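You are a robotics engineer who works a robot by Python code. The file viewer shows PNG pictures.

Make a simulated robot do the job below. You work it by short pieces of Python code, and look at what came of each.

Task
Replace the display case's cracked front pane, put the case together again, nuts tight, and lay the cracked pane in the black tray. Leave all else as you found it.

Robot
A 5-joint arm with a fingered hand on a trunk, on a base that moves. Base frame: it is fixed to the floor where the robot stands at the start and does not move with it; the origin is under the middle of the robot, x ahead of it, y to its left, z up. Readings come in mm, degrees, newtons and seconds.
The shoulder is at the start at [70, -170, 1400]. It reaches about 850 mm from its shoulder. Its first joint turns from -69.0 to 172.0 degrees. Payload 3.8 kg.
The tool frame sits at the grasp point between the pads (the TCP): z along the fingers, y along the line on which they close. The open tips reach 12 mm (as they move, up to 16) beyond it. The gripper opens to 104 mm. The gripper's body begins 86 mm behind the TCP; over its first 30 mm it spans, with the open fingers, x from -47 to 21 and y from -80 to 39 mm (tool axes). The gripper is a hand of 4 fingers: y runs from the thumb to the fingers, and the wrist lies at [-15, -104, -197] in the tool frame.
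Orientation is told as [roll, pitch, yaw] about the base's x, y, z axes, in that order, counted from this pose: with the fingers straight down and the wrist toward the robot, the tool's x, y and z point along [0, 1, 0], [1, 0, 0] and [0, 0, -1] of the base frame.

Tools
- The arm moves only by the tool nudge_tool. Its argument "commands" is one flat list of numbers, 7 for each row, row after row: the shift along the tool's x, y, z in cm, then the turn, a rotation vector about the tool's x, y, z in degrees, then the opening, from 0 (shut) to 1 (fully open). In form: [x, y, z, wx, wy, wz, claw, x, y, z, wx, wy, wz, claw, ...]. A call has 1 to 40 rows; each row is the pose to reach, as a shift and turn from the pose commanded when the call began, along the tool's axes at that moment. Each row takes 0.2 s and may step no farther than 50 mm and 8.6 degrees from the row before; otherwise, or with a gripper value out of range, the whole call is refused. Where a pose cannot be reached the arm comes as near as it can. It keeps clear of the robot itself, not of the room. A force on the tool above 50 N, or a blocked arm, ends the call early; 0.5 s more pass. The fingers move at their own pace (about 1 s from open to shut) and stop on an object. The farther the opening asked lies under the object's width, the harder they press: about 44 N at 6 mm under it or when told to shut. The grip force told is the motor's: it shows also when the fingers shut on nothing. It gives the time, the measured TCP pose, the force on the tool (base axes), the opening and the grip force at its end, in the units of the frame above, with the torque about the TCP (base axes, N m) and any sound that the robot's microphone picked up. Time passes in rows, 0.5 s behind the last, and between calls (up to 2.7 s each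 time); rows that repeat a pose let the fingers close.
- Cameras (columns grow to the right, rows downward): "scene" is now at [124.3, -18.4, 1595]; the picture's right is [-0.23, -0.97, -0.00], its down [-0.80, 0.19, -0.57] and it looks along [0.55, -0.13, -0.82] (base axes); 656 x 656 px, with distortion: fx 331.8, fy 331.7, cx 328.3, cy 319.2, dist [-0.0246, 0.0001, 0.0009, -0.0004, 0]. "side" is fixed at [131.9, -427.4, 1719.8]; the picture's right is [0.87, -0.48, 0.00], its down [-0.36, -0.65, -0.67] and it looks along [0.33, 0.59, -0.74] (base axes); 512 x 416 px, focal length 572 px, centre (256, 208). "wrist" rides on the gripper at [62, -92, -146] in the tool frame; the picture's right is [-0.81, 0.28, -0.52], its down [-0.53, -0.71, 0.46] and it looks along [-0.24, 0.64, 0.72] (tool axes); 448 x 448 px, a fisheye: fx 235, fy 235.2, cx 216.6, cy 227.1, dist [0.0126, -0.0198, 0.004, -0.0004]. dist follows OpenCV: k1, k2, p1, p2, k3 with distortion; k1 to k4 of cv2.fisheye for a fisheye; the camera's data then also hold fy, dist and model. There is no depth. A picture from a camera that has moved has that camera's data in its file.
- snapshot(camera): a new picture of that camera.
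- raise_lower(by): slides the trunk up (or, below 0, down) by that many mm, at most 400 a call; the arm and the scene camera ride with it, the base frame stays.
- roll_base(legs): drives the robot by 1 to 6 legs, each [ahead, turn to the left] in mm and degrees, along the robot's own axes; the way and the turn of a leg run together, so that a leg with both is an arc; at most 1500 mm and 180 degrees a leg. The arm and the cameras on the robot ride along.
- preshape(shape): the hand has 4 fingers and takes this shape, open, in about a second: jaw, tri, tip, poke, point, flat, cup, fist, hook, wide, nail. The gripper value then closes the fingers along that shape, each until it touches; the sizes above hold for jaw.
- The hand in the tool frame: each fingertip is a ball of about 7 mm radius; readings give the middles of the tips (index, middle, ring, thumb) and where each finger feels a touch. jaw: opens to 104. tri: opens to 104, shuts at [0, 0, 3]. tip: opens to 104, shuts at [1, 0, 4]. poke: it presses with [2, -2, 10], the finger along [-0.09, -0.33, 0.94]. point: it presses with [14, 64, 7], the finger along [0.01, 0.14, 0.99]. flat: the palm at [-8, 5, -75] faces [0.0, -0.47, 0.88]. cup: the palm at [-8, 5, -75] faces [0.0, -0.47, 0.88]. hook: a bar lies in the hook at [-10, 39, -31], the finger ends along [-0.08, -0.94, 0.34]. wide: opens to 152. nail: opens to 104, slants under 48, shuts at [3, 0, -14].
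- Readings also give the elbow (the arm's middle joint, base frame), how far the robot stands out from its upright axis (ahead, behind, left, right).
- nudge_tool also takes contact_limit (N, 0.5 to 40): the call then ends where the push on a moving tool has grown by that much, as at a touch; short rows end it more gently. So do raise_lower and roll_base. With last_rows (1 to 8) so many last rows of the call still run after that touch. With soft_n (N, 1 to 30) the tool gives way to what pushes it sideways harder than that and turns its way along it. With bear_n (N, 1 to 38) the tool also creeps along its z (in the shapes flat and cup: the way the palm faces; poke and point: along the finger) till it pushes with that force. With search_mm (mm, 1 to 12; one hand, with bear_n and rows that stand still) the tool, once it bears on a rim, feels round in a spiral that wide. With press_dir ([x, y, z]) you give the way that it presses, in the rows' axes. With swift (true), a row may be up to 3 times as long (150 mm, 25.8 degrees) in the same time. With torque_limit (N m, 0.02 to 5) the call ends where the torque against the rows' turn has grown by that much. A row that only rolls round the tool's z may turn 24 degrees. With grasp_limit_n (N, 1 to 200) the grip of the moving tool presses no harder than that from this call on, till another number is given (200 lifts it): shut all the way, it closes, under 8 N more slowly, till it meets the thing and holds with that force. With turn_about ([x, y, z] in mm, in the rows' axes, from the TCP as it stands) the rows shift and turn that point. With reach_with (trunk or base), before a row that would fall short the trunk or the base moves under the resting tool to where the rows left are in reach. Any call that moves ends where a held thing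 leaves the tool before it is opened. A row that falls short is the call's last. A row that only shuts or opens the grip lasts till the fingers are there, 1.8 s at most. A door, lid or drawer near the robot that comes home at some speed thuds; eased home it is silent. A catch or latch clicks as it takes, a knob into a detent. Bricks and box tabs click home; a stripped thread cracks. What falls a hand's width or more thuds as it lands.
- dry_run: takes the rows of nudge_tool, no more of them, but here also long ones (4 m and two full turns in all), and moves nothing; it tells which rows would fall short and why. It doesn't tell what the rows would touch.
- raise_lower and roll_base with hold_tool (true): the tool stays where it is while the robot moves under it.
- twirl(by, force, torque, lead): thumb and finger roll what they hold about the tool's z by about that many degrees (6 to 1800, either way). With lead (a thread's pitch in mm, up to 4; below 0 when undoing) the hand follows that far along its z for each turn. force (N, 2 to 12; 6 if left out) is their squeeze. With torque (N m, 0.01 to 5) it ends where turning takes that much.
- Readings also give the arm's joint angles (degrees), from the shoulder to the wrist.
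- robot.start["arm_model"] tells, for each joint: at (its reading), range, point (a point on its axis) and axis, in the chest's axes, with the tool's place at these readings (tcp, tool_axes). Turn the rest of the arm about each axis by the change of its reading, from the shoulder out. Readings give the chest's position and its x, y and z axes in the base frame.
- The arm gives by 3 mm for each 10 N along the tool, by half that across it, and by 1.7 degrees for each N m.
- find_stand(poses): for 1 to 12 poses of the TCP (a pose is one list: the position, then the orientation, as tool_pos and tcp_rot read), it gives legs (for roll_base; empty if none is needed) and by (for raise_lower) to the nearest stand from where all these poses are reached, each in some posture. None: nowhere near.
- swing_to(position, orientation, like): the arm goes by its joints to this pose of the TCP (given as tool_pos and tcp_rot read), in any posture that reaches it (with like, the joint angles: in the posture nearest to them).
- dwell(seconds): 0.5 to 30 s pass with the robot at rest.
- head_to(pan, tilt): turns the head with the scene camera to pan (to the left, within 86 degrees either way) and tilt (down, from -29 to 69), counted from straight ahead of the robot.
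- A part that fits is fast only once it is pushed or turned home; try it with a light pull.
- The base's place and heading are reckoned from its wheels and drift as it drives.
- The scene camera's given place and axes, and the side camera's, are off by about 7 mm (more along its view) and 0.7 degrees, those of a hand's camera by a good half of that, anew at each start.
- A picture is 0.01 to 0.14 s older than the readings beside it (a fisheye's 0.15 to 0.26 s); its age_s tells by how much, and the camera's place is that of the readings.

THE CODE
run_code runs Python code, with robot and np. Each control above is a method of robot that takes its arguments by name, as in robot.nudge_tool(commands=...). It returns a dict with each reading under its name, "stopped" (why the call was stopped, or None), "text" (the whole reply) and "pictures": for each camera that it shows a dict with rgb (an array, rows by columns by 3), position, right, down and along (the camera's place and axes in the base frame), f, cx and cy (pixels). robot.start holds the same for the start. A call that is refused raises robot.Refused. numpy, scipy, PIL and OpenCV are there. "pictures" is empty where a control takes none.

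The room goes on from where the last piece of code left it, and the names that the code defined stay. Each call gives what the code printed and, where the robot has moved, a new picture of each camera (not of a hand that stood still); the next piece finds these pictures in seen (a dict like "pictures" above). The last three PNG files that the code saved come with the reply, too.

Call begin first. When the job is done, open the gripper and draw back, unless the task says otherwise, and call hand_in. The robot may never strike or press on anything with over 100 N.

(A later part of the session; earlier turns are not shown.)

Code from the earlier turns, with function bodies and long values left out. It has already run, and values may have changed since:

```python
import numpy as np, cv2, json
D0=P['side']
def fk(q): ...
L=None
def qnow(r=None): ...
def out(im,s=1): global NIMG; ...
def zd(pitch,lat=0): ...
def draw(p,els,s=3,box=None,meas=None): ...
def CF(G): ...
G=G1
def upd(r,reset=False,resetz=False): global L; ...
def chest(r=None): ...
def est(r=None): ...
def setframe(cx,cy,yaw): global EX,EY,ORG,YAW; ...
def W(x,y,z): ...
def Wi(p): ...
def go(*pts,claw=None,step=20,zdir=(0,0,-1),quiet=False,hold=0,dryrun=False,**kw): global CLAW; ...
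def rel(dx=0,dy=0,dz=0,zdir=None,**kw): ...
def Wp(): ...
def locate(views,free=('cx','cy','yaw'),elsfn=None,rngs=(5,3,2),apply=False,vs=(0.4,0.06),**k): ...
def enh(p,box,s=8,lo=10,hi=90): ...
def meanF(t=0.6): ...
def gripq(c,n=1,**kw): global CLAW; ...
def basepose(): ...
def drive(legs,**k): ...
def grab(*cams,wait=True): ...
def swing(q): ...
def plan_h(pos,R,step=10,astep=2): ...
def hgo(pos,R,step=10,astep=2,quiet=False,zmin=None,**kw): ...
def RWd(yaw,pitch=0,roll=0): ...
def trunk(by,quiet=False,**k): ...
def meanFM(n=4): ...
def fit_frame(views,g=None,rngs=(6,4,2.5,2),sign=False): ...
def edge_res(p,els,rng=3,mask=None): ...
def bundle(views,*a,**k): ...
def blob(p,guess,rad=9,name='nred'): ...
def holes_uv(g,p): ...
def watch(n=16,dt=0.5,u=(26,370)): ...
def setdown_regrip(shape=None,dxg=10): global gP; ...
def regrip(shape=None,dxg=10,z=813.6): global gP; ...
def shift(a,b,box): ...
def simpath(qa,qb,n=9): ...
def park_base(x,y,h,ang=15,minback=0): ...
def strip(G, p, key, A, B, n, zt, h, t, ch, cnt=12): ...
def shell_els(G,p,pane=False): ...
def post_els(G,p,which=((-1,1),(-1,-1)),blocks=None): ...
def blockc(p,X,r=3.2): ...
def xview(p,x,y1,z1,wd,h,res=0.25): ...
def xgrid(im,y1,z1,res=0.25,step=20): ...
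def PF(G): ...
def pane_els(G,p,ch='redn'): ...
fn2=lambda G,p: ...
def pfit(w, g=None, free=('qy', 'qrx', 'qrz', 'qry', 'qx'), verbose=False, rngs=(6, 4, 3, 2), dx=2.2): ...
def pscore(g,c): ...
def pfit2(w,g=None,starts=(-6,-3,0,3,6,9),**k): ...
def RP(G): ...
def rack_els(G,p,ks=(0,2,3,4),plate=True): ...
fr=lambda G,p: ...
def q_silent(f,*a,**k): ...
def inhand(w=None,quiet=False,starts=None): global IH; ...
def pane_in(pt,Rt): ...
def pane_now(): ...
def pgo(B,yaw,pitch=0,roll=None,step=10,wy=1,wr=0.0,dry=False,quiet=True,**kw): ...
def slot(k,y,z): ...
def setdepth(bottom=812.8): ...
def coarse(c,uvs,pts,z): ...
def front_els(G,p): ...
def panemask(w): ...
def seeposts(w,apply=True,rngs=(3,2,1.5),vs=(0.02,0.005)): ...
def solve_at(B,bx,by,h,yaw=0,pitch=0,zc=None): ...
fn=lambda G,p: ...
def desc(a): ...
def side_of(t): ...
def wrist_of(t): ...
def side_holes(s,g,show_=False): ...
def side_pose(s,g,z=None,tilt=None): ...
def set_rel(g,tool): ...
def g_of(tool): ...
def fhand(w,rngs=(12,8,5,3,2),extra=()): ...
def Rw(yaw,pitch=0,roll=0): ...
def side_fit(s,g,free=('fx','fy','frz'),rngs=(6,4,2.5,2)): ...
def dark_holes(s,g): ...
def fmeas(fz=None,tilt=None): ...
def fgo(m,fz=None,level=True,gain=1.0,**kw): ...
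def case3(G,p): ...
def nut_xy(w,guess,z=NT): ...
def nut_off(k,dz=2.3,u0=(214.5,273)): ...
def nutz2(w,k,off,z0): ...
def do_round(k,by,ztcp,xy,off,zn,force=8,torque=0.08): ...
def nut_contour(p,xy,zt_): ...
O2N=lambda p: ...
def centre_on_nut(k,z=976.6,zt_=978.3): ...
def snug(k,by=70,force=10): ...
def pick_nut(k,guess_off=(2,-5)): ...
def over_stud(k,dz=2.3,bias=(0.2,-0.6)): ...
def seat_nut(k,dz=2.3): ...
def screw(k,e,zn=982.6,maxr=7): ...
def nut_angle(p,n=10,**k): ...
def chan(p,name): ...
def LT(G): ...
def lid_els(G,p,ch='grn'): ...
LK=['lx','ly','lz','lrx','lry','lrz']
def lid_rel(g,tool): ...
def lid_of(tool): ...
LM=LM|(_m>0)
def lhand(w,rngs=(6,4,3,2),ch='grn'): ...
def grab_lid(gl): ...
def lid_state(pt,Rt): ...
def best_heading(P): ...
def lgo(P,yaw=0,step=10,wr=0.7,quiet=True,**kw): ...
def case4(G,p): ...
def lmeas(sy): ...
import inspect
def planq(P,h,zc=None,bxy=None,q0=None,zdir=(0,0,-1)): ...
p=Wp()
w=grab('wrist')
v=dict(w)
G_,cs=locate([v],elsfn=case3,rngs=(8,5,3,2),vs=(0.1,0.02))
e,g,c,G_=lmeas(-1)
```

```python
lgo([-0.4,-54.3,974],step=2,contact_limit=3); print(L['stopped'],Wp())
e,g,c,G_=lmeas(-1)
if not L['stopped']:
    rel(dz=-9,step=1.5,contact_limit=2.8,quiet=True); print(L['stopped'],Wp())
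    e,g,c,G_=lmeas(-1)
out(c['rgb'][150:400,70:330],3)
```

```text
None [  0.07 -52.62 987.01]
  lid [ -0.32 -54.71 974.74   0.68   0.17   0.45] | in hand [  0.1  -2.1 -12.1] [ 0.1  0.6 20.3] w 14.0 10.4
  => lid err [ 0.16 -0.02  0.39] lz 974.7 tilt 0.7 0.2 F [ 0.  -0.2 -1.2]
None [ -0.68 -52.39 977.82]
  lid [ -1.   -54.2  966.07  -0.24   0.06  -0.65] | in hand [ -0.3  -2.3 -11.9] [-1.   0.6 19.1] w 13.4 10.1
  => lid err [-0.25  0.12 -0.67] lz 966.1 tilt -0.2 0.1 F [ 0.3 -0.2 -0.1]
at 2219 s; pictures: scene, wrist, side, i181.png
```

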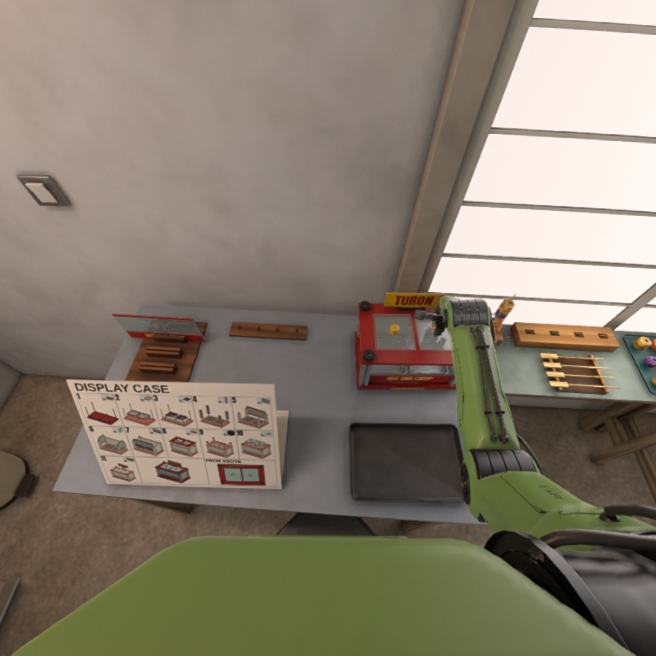

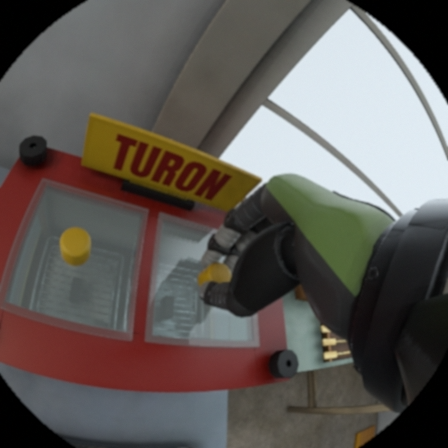

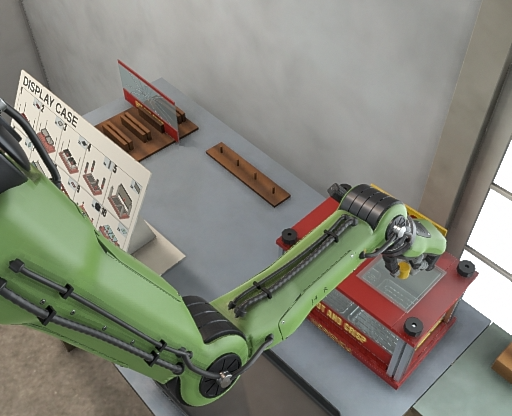

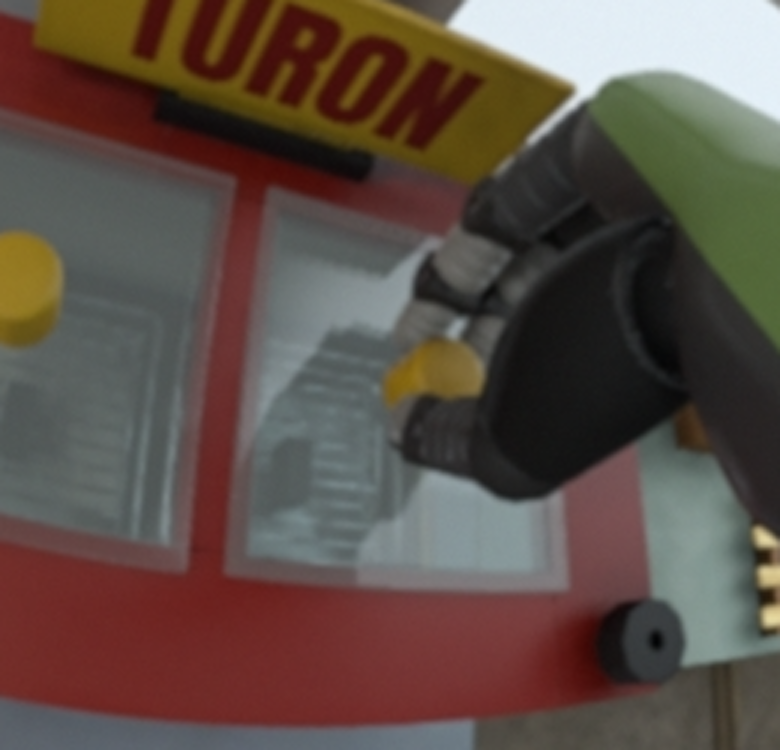

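```python
rel(dz=-1.0,step=1,contact_limit=2.8,quiet=True); print(L['stopped'],meanF(),Wp())
gripq(0.25,n=2); gripq(0.42,n=2); print(meanF(),Wp(),L['width'])
w1=grab('wrist')
rel(dz=70,step=10,contact_limit=4,quiet=True); print(L['stopped'],Wp())
go(W(-20,0,1070),step=20,quiet=True)
w2=grab('wrist'); out(w1['rgb'][150:400,0:330],3); out(w2['rgb'][150:400,20:330],3)
for w in (w1,w2):
  for sy in (1,-1):
    v=dict(w); v['mask']=LM; v['memo']={}
    g0=dict(G); g0.update(lx=0,ly=sy*54.5,lz=966.3,lrx=0,lry=0,lrz=0)
    g,_,_,cs=bundle([v],g0,LK,lambda G,p:lid_els(G,p,'nred'),rngs=(4,3,2),vs=(0.02,0.005),verbose=False)
    print(sy,np.array([g[k] for k in LK]).round(2))
```

```text
None [-0.07  0.28  0.59] [ -0.28 -52.49 977.41]
[-0.02 -0.26  0.18] [  0.48 -52.62 977.43] 42.9
None [  -0.64  -52.24 1046.95]
1 [ -0.62  55.72 966.77  -0.45  -0.5   -0.13]
-1 [ -0.62 -54.27 967.13  -0.16  -0.47  -0.57]
1 [ -0.56  56.41 966.24   0.44  -0.89   0.12]
-1 [ -0.53 -55.77 966.36   4.65   0.94   0.15]
at 2229 s; pictures: scene, wrist, side, i182.png, i183.png
```

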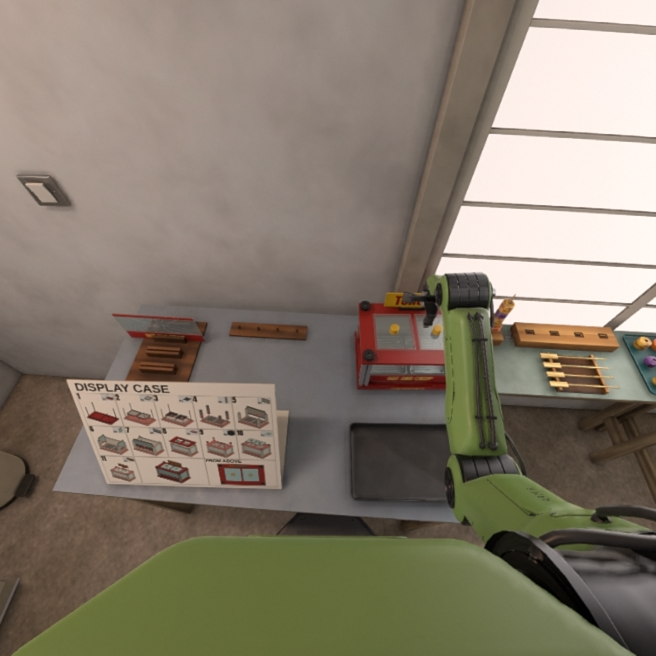

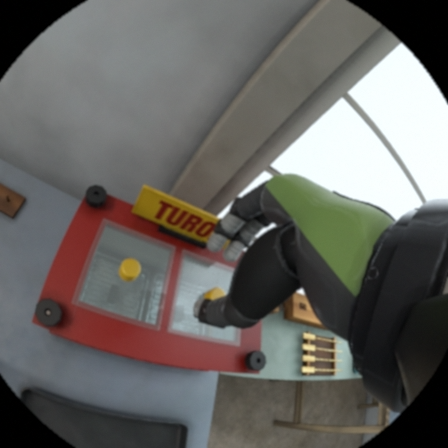

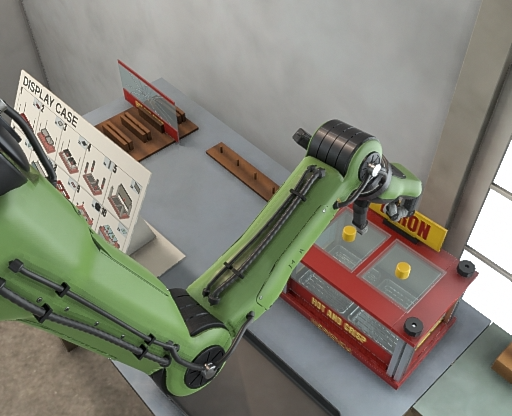

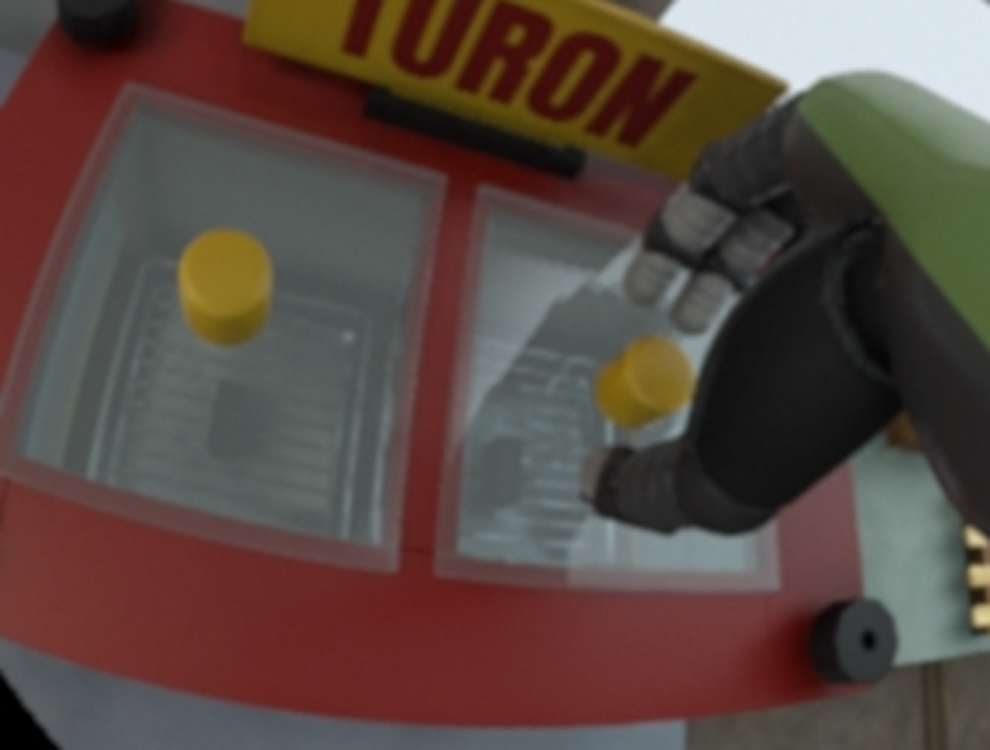

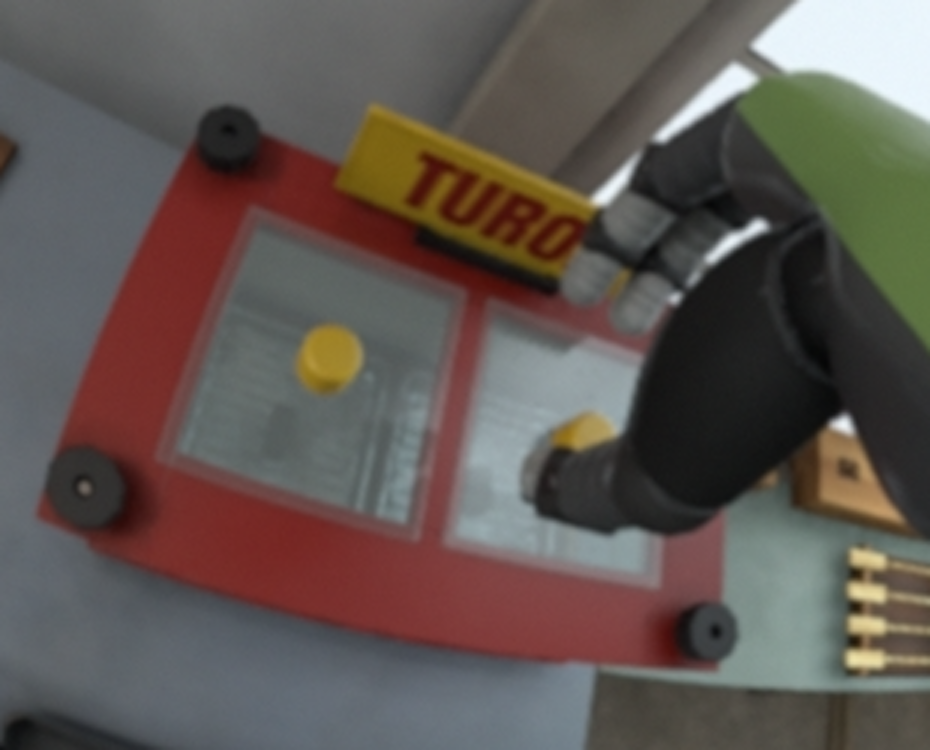

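```python
go(W(-60,68,1070),step=20,quiet=True)
wC=grab('wrist')
drive([[-150,0]])
wD=grab('wrist'); sD=grab('side')
t,q=go(W(-230,68,930),dryrun=True); print(t,q); assert t.startswith('every')
go(W(-230,68,930),step=20,contact_limit=6)
wE=grab('wrist')
out(wD['rgb'],2); out(wE['rgb'],2); out(np.hstack([D0['rgb'][160:416,256:512],sD['rgb'][160:416,256:512]]),3)
```

```text
t 2232.8 W [-209.4   68.  1068.9] rot [-0.1 -0.1 -0.2] F [ 0.7 -0.2 -0.2] M [-0.02 -0.03  0.02] w 42.9 g 0.0 q [10.8, 0.1, 108.0, -81.8, 0.0] zc 1483.5   
   base (array([-739.9,  223.4]), np.float64(-0.13), np.float64(1483.8))
every row is in reach [  3.37  -0.    88.81 -55.18  -0.08]
t 2239.9 W [-230.2   68.1  930.8] rot [-0.  -0.  -0.1] F [0.1 0.2 0.6] M [-0.03 -0.02  0.  ] w 42.9 g 0.1 q [3.3, 0.0, 89.0, -55.3, 0.0] zc 1483.4
at 2240 s; pictures: scene, wrist, side, i184.png, i185.png, i186.png
```

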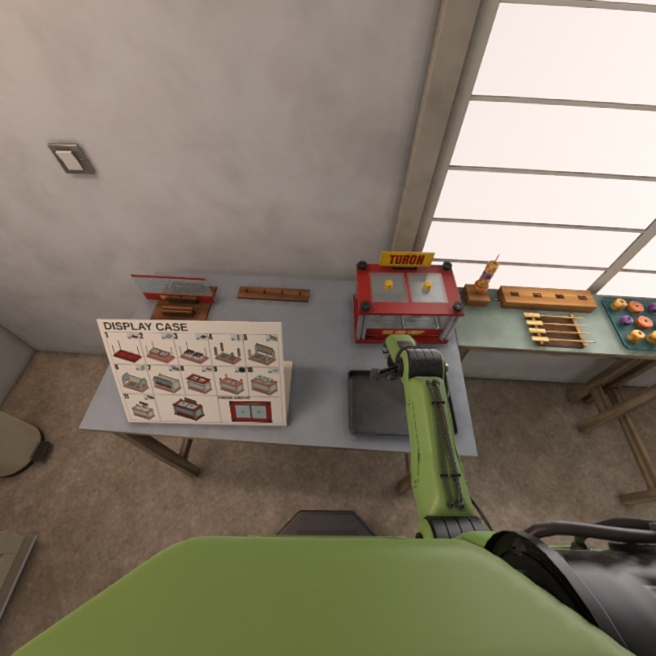

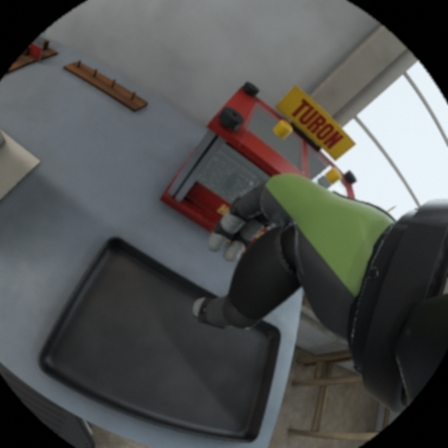

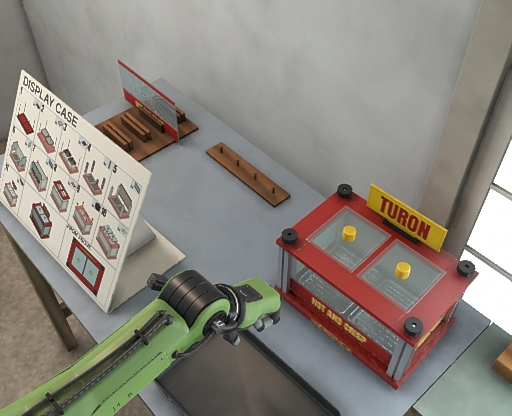

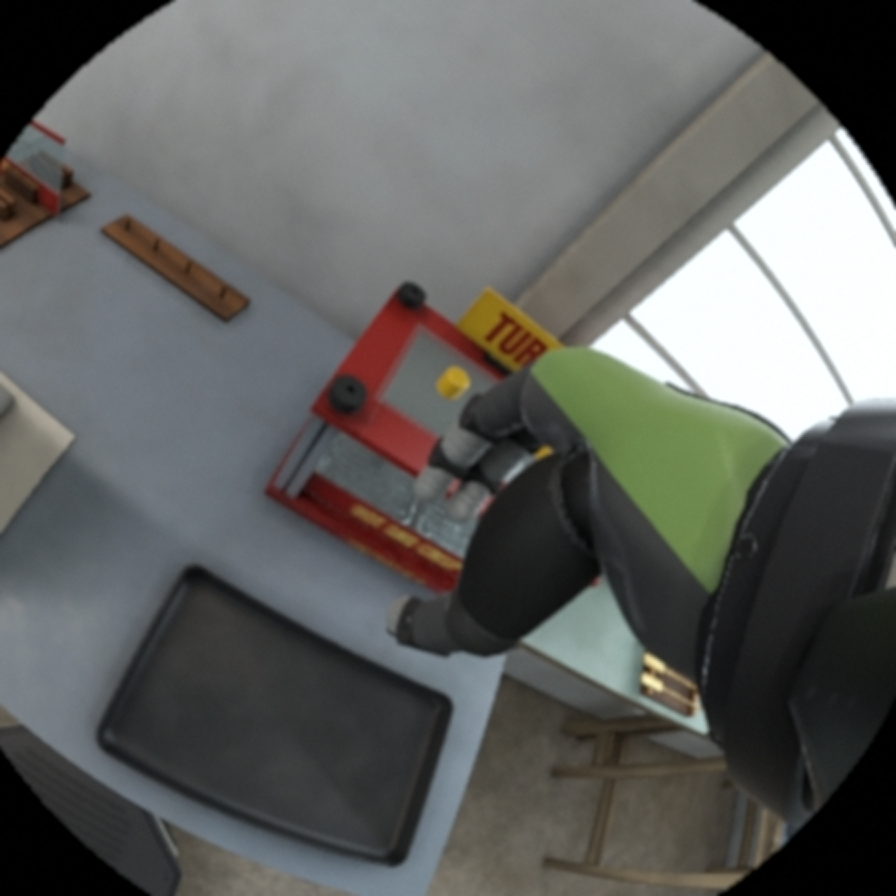

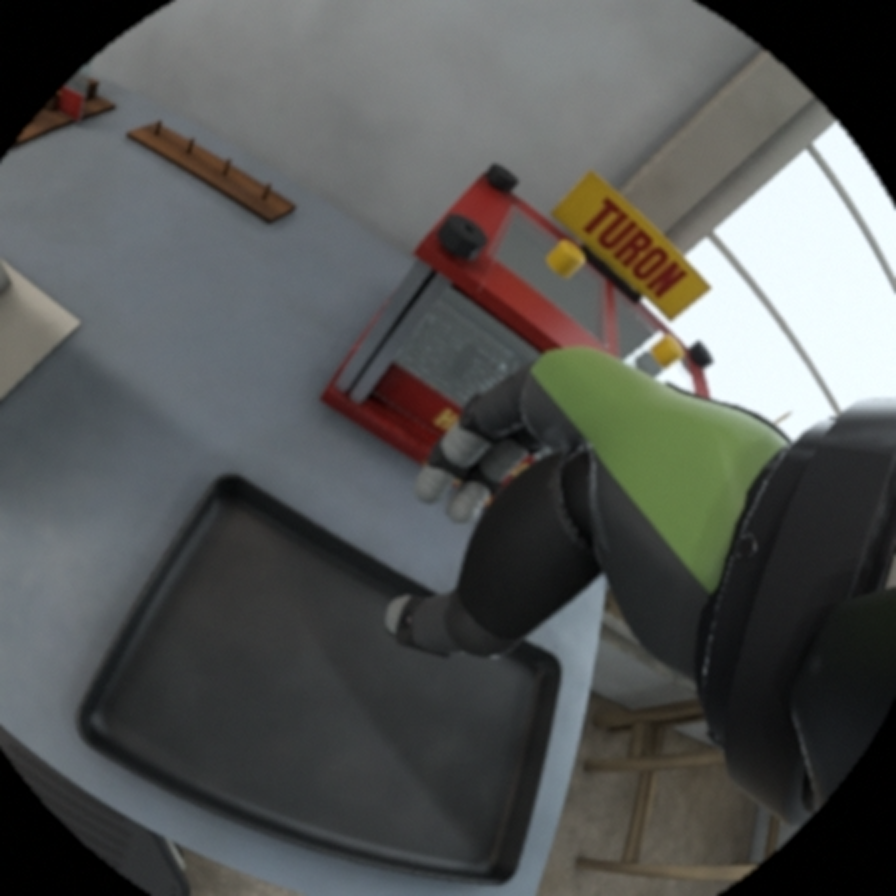

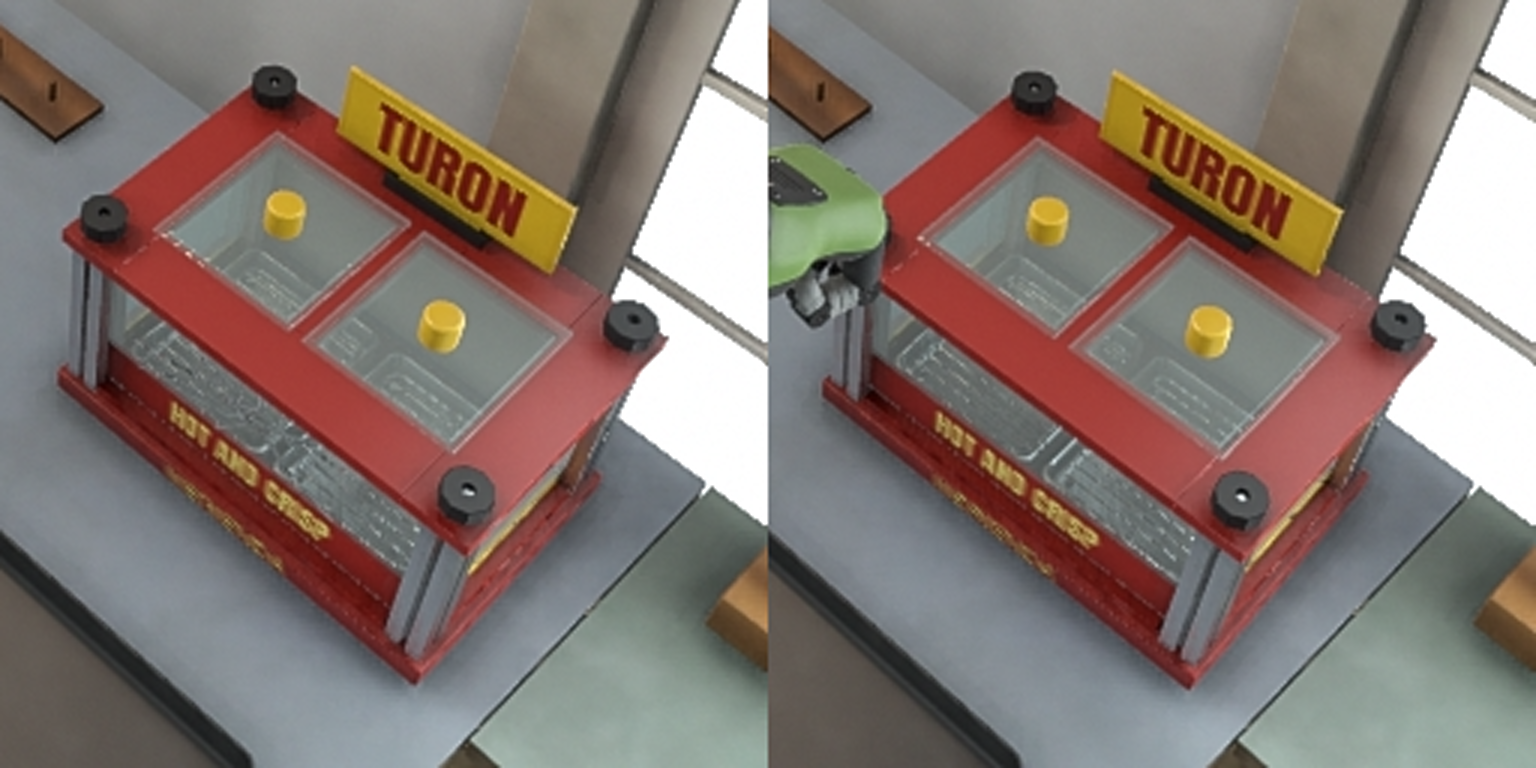

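```python
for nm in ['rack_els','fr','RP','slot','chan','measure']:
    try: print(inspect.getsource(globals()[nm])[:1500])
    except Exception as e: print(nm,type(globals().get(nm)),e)
for w in (wD,wE): w.pop('flags',None); w['memo']={}
G_,cs=locate([wD,wE],elsfn=case4,rngs=(6,4,3,2),vs=(0.3,0.05),apply=True)
G.update(tx=-282.,ty_=31.,tyaw=-1.8,ta=91.,tb=141.,tz=818.)
def TF(G):
    C=CF(G); a=np.radians(G['tyaw']); c,s=np.cos(a),np.sin(a)
    return lambda u,v,z: C(G['tx']+c*u-s*v,G['ty_']+s*u+c*v,z)
def tray_els(G,p):
    T=TF(G); a,b,z=G['ta'],G['tb'],G['tz']; I=T(0,0,z); E=[]
    for sg in (1,-1):
        E.append(('seg',T(sg*a,-b+15,z),T(sg*a,b-15,z),I,'dark',24)); E.append(('seg',T(-a+15,sg*b,z),T(a-15,sg*b,z),I,'dark',16))
    return E
Gt,_,_,cs=bundle([wD,wE],G,['tx','ty_','tyaw','ta','tb','tz'],tray_els,rngs=(10,6,4,3,2),vs=(0.3,0.05))
out(draw(cs[1],tray_els(Gt,cs[1]),4,(20,220,300,448)))
out(enh(wE['rgb'][220:448,20:300]) if 'enh' in globals() else wE['rgb'],4)
```

```text
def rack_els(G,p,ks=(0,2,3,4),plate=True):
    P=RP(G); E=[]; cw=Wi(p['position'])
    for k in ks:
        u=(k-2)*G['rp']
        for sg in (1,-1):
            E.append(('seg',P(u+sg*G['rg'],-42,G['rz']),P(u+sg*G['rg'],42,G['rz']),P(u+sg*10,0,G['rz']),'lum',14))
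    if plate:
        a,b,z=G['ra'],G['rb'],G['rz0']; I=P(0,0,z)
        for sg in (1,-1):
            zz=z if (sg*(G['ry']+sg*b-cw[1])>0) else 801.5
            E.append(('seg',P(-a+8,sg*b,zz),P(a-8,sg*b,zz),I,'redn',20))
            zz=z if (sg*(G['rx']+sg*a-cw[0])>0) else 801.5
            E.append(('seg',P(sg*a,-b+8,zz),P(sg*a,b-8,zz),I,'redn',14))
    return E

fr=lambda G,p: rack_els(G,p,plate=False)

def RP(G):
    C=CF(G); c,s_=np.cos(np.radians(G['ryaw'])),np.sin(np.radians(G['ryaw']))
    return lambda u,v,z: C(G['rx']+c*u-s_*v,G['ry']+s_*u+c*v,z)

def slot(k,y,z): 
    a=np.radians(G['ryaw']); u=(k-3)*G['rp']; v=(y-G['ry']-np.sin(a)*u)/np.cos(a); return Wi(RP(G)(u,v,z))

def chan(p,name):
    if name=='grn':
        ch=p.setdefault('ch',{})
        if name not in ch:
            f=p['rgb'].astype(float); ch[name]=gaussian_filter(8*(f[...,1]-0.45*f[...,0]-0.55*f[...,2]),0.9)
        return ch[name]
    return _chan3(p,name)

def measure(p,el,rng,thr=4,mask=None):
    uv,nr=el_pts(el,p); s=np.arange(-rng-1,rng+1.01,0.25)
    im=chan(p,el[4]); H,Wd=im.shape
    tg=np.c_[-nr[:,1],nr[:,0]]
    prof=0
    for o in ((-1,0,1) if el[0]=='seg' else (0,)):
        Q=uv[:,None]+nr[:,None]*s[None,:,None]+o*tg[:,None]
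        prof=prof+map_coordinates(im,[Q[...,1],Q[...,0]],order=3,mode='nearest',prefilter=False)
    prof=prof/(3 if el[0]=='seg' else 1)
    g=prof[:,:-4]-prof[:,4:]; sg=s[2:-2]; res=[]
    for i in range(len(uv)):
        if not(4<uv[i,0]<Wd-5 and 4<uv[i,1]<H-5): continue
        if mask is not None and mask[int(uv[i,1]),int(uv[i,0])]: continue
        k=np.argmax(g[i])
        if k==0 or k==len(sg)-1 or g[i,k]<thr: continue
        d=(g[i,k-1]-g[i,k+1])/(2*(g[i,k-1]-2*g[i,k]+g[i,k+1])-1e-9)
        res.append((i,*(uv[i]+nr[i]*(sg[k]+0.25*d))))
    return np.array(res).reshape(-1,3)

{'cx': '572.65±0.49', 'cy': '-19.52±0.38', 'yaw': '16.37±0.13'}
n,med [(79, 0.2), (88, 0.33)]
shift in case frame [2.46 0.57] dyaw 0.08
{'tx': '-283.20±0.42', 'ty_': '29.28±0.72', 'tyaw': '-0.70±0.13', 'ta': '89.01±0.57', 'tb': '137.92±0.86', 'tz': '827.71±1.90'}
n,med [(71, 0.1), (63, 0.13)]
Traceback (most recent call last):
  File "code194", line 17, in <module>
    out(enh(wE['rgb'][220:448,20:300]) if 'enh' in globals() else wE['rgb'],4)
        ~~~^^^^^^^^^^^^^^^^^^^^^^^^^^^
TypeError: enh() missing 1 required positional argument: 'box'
at 2240 s; pictures: i187.png
```

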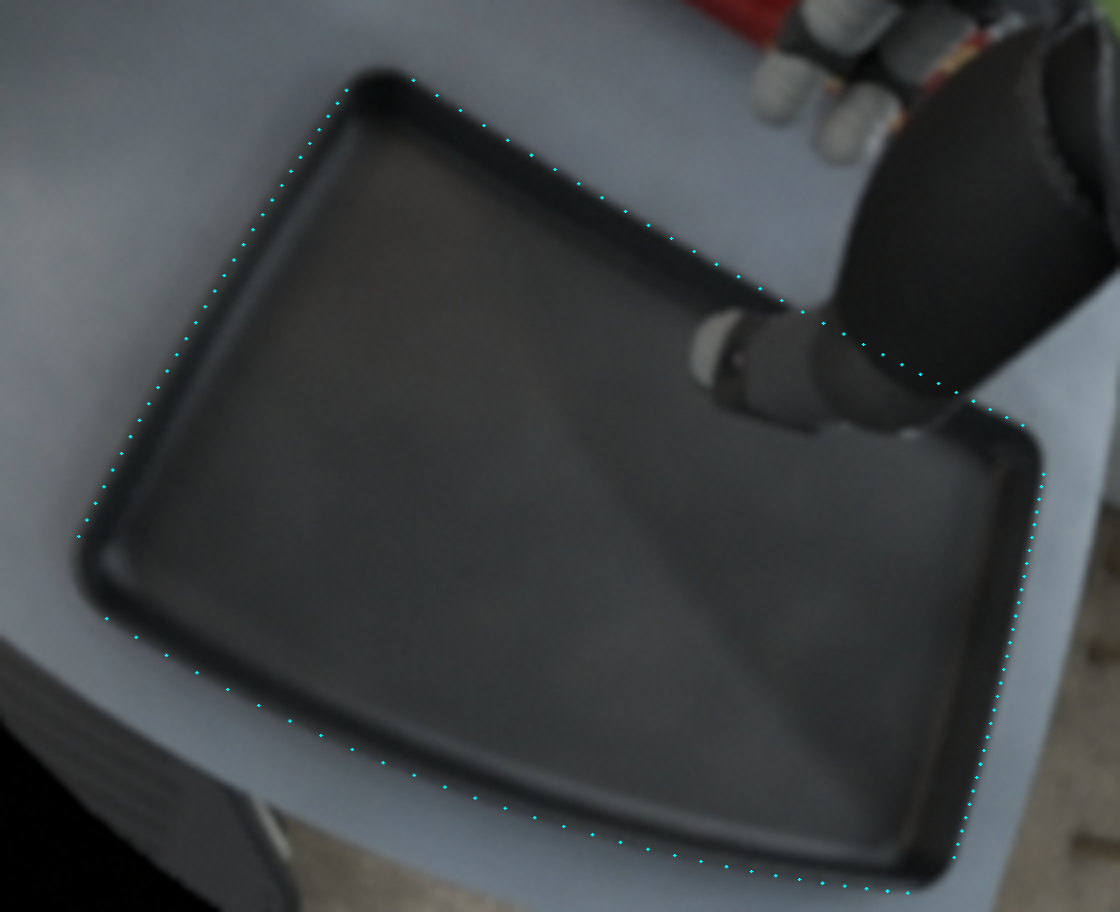

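```python
G.update({k:Gt[k] for k in ['tx','ty_','tyaw','ta','tb','tz']})
go(W(-283,68,900),step=20,quiet=True)
r=robot.preshape(shape='jaw'); upd(r); CLAW=1.0
TIPS={}
for c in (1.0,0.8,0.6,0.5,0.4,0.3,0.2,0.12,0.05):
    gripq(c,n=2); TIPS[c]=np.array(L['fingertips']); print(c,L['width'],L['fingertips'])
gripq(0.16,n=2)
go(W(-283,68,835),step=15,quiet=True,contact_limit=5); print(L['stopped'])
go(W(-283,68,808),step=2,contact_limit=2.8); print(L['fingertips'],L.get('touch'),meanF(),Wp())
s=grab('side'); out(s['rgb'][240:416,100:340],4)
rel(dz=40,quiet=True)
```

```text
1.0 101.7 [[5.8, 58.9, 2.4], [-11.0, 58.8, 4.6], [-26.8, 58.7, 0.0], [-0.1, -59.5, 1.1]]
0.8 82.1 [[6.0, 48.3, 3.7], [-11.3, 50.2, 4.2], [-27.4, 49.9, 0.1], [0.3, -50.2, 3.0]]
0.6 61.2 [[6.1, 38.3, 3.7], [-11.5, 38.5, 4.1], [-26.7, 39.1, 0.1], [-0.7, -38.5, 1.9]]
0.5 51.9 [[6.2, 32.3, 4.0], [-11.5, 33.3, 4.7], [-26.3, 34.6, -0.5], [-0.1, -34.4, 3.2]]
0.4 40.2 [[5.5, 26.1, 2.9], [-10.4, 27.0, 3.0], [-26.7, 29.0, 0.1], [-0.6, -24.7, 3.2]]
0.3 31.6 [[6.2, 21.6, 3.6], [-11.0, 22.7, 4.0], [-26.9, 23.2, -0.3], [-0.7, -22.8, 3.5]]
0.2 21.5 [[6.3, 17.5, 4.1], [-10.6, 18.0, 3.5], [-28.1, 18.3, 0.1], [0.3, -18.9, 3.5]]
0.12 12.5 [[6.1, 11.8, 3.2], [-11.0, 13.7, 4.4], [-26.8, 13.8, -0.7], [-0.1, -12.9, 3.3]]
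0.05 4.3 [[5.4, 9.8, 3.6], [-11.5, 10.4, 4.4], [-27.2, 9.8, 0.3], [-0.6, -10.3, 3.0]]
None
t 2258.8 W [-282.1   68.1  816. ] rot [-0.   0.  -0.2] F [0.6 0.2 0. ] M [0.01 0.02 0.02] w 16.0 g 0.1 q [0.2, 0.0, 68.5, -31.8, 0.0] zc 1483.4 STOP: stopped in row 12: the force on the tool changed by as much  
[[6.2, 14.8, 4.7], [-11.6, 15.7, 3.7], [-27.1, 16.5, -0.1], [-0.2, -16.1, 3.2]] [None, None, None, [4.1, -19.3, 11.9]] [0.11 0.35 0.58] [-282.15   68.1   815.98]
at 2261 s; pictures: scene, wrist, side, i188.png
```

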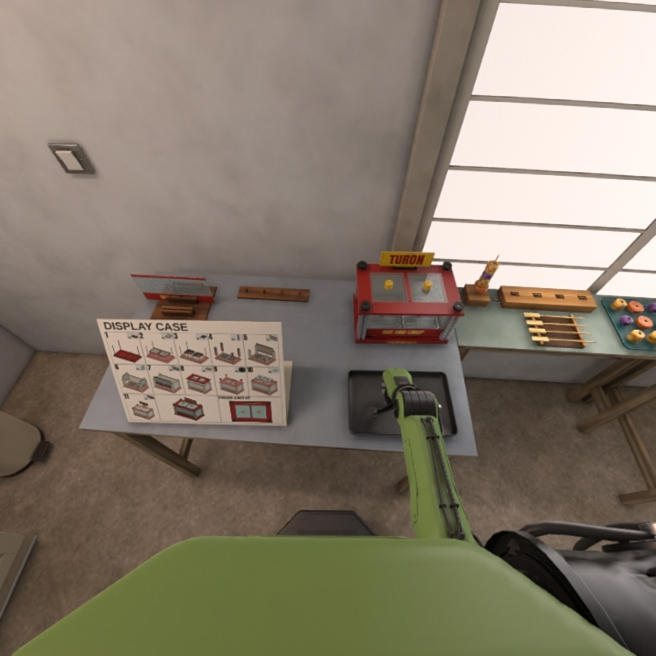

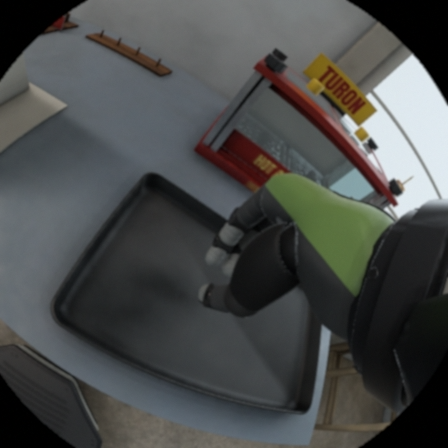

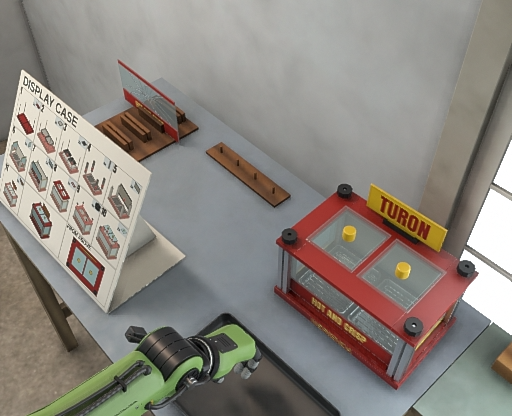

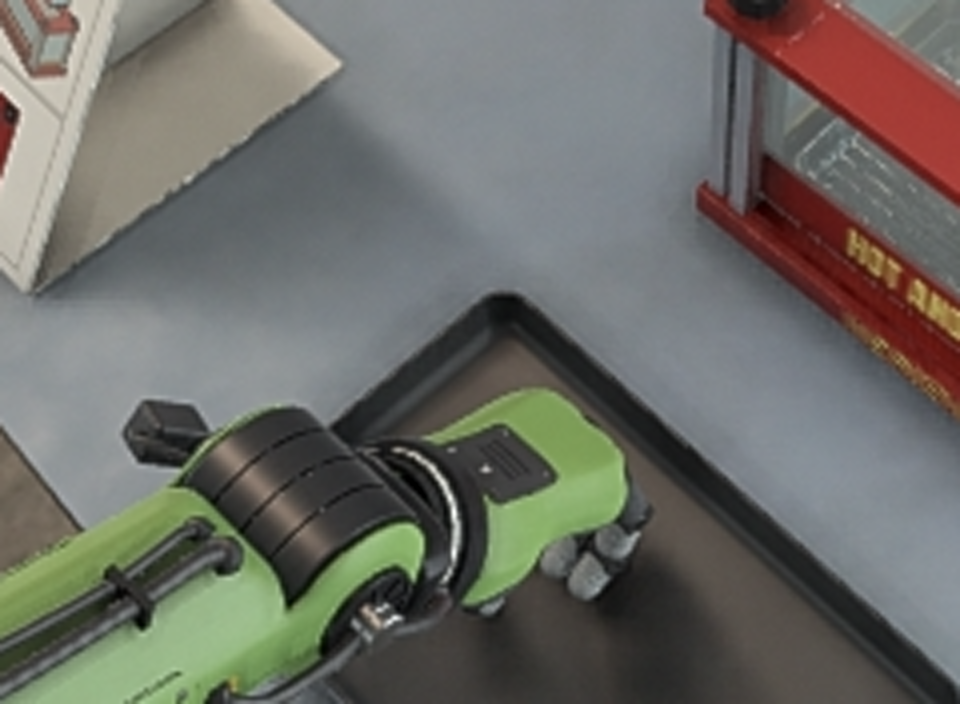

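```python
def tpos(P,pitch,c):   # TCP such that the thumb tip centre is at P (W coords), sagittal
    ty=-(7.7+52*c); th=np.radians(pitch)
    return W(P[0]-(ty*np.cos(th)+3*np.sin(th)),P[1],P[2]-(ty*np.sin(th)-3*np.cos(th)))
def thumbW():
    p,R=est(); t=L.get('touch'); o=Wi(p+R@np.array(L['fingertips'][3]))
    return o.round(1),[None if a is None else (a,Wi(p+R@np.array(a)).round(1).tolist()) for a in (t or [])]
gripq(0.4,n=2)
go(tpos([-369,68,850],15,0.4),zdir=zd(15),quiet=True); go(tpos([-369,68,820],15,0.4),zdir=zd(15),step=2,contact_limit=2.8,quiet=True); print('rim',L['stopped'],thumbW())
go(tpos([-369,68,850],15,0.4),zdir=zd(15),quiet=True)
go(tpos([-335,68,850],25,0.4),zdir=zd(25),quiet=True); go(tpos([-335,68,806],25,0.4),zdir=zd(25),step=2,contact_limit=2.8,quiet=True); print('floor',L['stopped'],thumbW())
w=grab('wrist'); out(w['rgb'][200:400,100:320],4)
go(tpos([-335,68,850],25,0.4),zdir=zd(25),quiet=True)
```

```text
t 2265.3 W [-342.3   67.3  844.8] rot [ -0.  -15.1  -0.2] F [-0.4 -0.1  1. ] M [-0.01  0.03  0.  ] w 41.5 g 0.0 q [-17.0, 0.1, 83.1, -14.0, 0.1] zc 1483.4 STOP: stopped in row 10: the force on the tool changed by as much  
rim stopped in row 10: the force on the tool changed by as much  (array([-369.2,   67.9,  834.5]), [None, None, None, ([3.6, -31.7, 11.8], [-369.8, 71.0, 825.1])])
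t 2271.5 W [-310.1   68.4  828.2] rot [  0.3 -24.9  -0.5] F [-0.4  0.5  0.1] M [-0.01  0.   -0.01] w 40.9 g 0.1 q [-11.2, 0.0, 67.6, 5.5, 0.3] zc 1483.4 STOP: stopped in row 21: the force on the tool changed by as much  
floor stopped in row 21: the force on the tool changed by as much  (array([-334.3,   68.8,  814.1]), [None, None, None, ([4.1, -32.3, 12.2], [-334.2, 72.8, 803.6])])
at 2273 s; pictures: scene, wrist, side, i189.png
```

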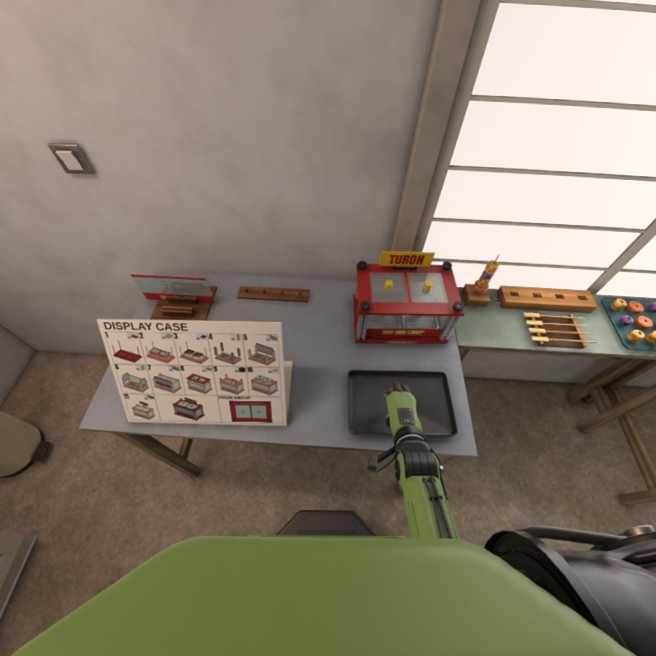

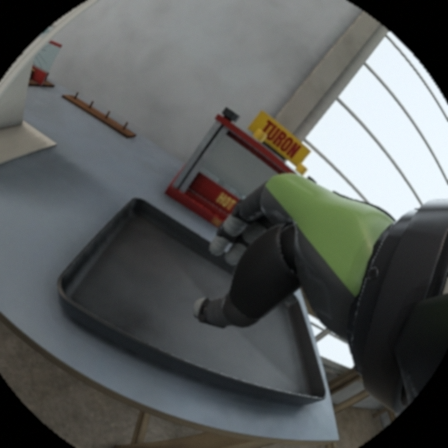

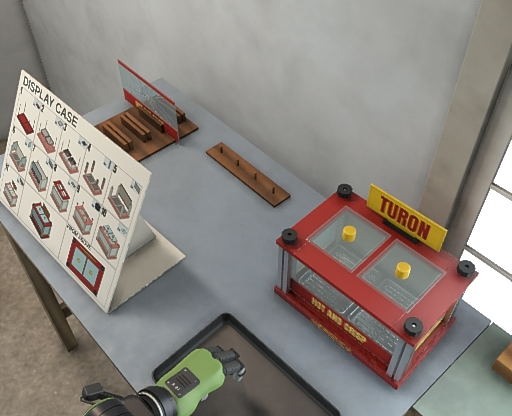

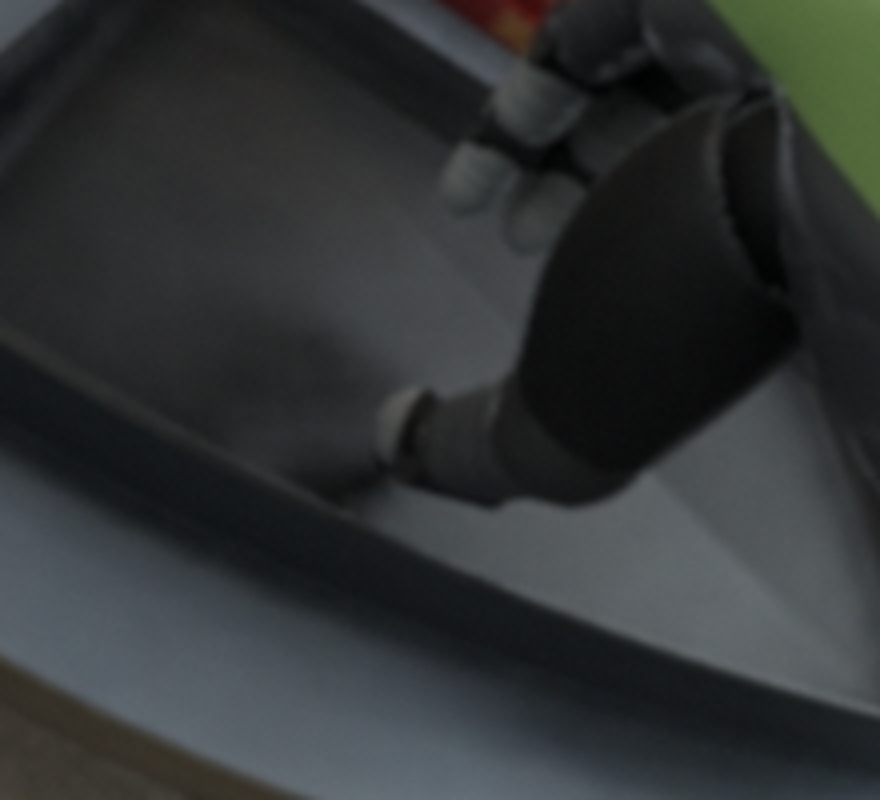

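```python
gripq(0.16)
go(W(-260,68,950),zdir=zd(0),step=25,quiet=True)
(bx,by),bh,zc=basepose(); P=W(bx+590,by-154.4,1235)
t,q=go(W(-220,68,1100),P,dryrun=True); print(t,q); assert t.startswith('every')
go(W(-220,68,1100),P,step=30); print(qnow())
print([Wi(chest()[0]+chest()[1]@j).round() for j in fk(qnow())[2]])
print(O2N([-745,876,0]),O2N([-650,876,0]),O2N([47,713,811.5]),basepose())
```

```text
every row is in reach [  35.4    -0.23  107.5  -105.91   -0.34]
t 2278.4 W [-151.9   68.5 1234.8] rot [ 0.2  0.2 -0.2] F [ 0.  -0.9  1.1] M [ 0.01 -0.02 -0.03] w 15.7 g 0.1 q [35.4, -0.1, 107.7, -106.3, 0.1] zc 1483.6   
[  35.4   -0.1  107.7 -106.3    0.1]
[array([-671.,  124., 1484.]), array([-671.,   55., 1484.]), array([-451.,   54., 1224.]), array([-257.,   53., 1433.]), array([-224.,   53., 1389.])]
[-714.2   899.86    0.  ] [-619.25  896.93    0.  ] [ 72.41 712.58 811.5 ] (array([-740.8,  224. ]), np.float64(-0.21), np.float64(1483.4))
at 2278 s; pictures: scene, wrist, side
```

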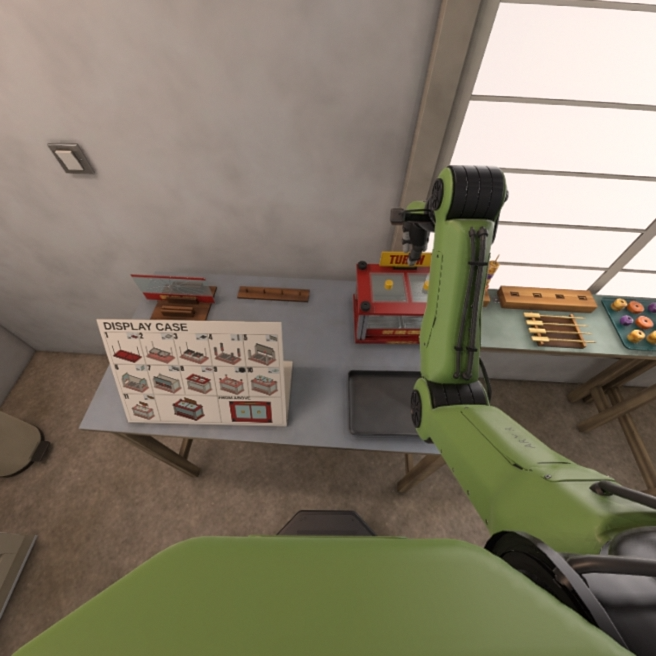

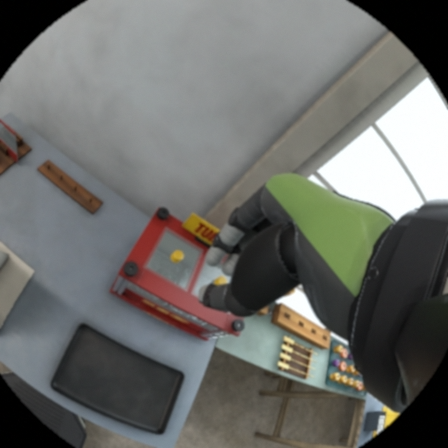

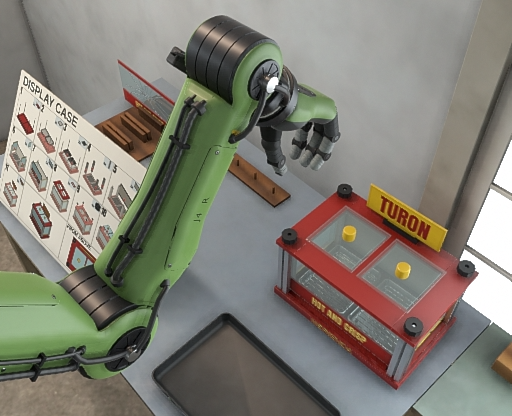

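```python
(bx,by),bh,zc=basepose(); HOME=(bx,by,bh); FRAME0=(G['cx'],G['cy'],G['yaw'])
d=np.array([-716-bx,900-by]); hd=np.degrees(np.arctan2(-d[1],-d[0])); dist=np.linalg.norm(d); print(hd,dist)
drive([[0,hd-bh]]); assert not L['stopped']
(bx,by),bh,zc=basepose()
if abs(hd-bh)>0.3: drive([[0,hd-bh]])
drive([[-dist,0]]); assert not L['stopped']
```

```text
-92.10103309379137 676.4547582802563
t 2282.7 W [-912.5 -359.2 1234.5] rot [  0.2   0.2 -92. ] F [ 0.2 -0.7 -0.6] M [0.02 0.   0.  ] w 15.7 g 0.1 q [35.3, -0.2, 107.6, -106.1, 0.2] zc 1483.6   
   base (array([-739.4,  224.6]), np.float64(-91.99), np.float64(1483.4))
t 2286.5 W [-890.   299.2 1234.2] rot [  0.2   0.2 -92. ] F [ 0.4 -0.1 -0.6] M [ 0.02  0.02 -0.01] w 15.7 g 0.0 q [35.3, -0.1, 107.6, -106.1, 0.1] zc 1483.1   
   base (array([-716.8,  883.4]), np.float64(-91.93), np.float64(1483.4))
at 2287 s; pictures: scene, wrist, side
```

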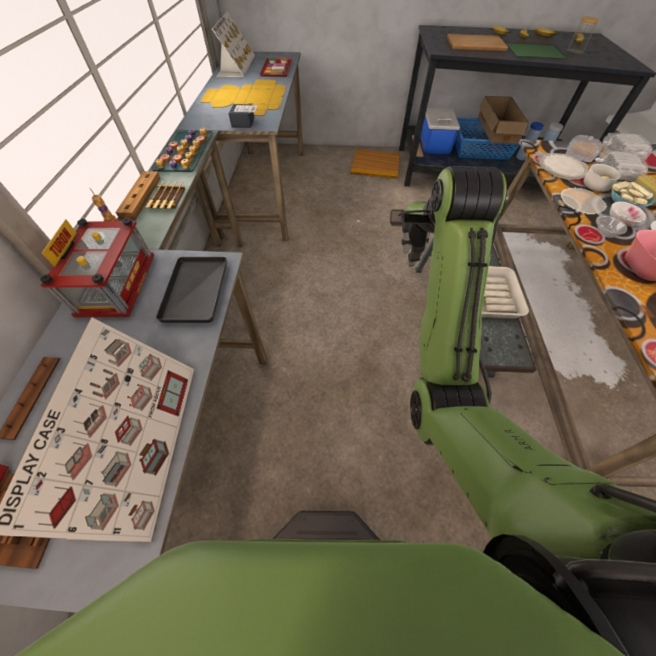

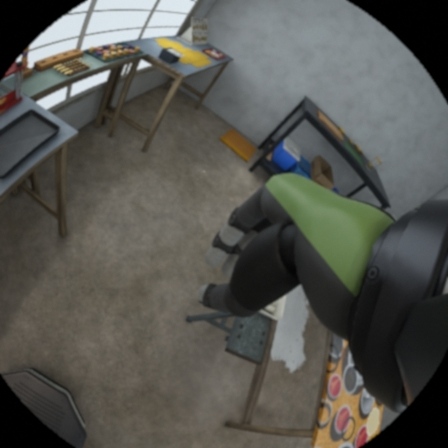

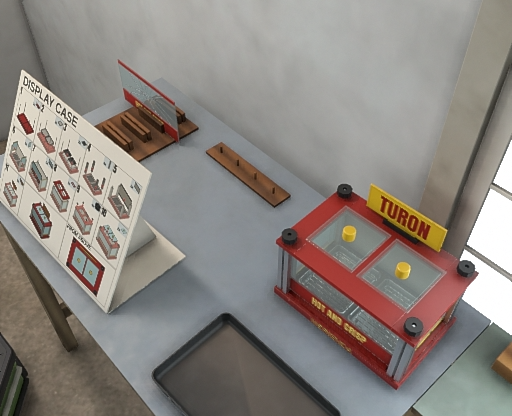

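```python
(bx,by),bh,zc=basepose()
drive([[0,-1.2-bh]]); assert not L['stopped']
w,s=grab('wrist'),grab('scene')
out(w['rgb'],2); out(s['rgb'][200:560,200:600],3)
```

```text
t 2290.7 W [-131.2  719.3 1235.5] rot [ 0.2  0.1 -1.1] F [0.5 0.2 0.4] M [-0.01  0.01  0.01] w 15.7 g 0.0 q [35.4, -0.2, 107.6, -106.2, 0.1] zc 1484.3   
   base (array([-717.4,  883.4]), np.float64(-1.12), np.float64(1483.5))
at 2292 s; pictures: scene, wrist, side, i190.png, i191.png
```

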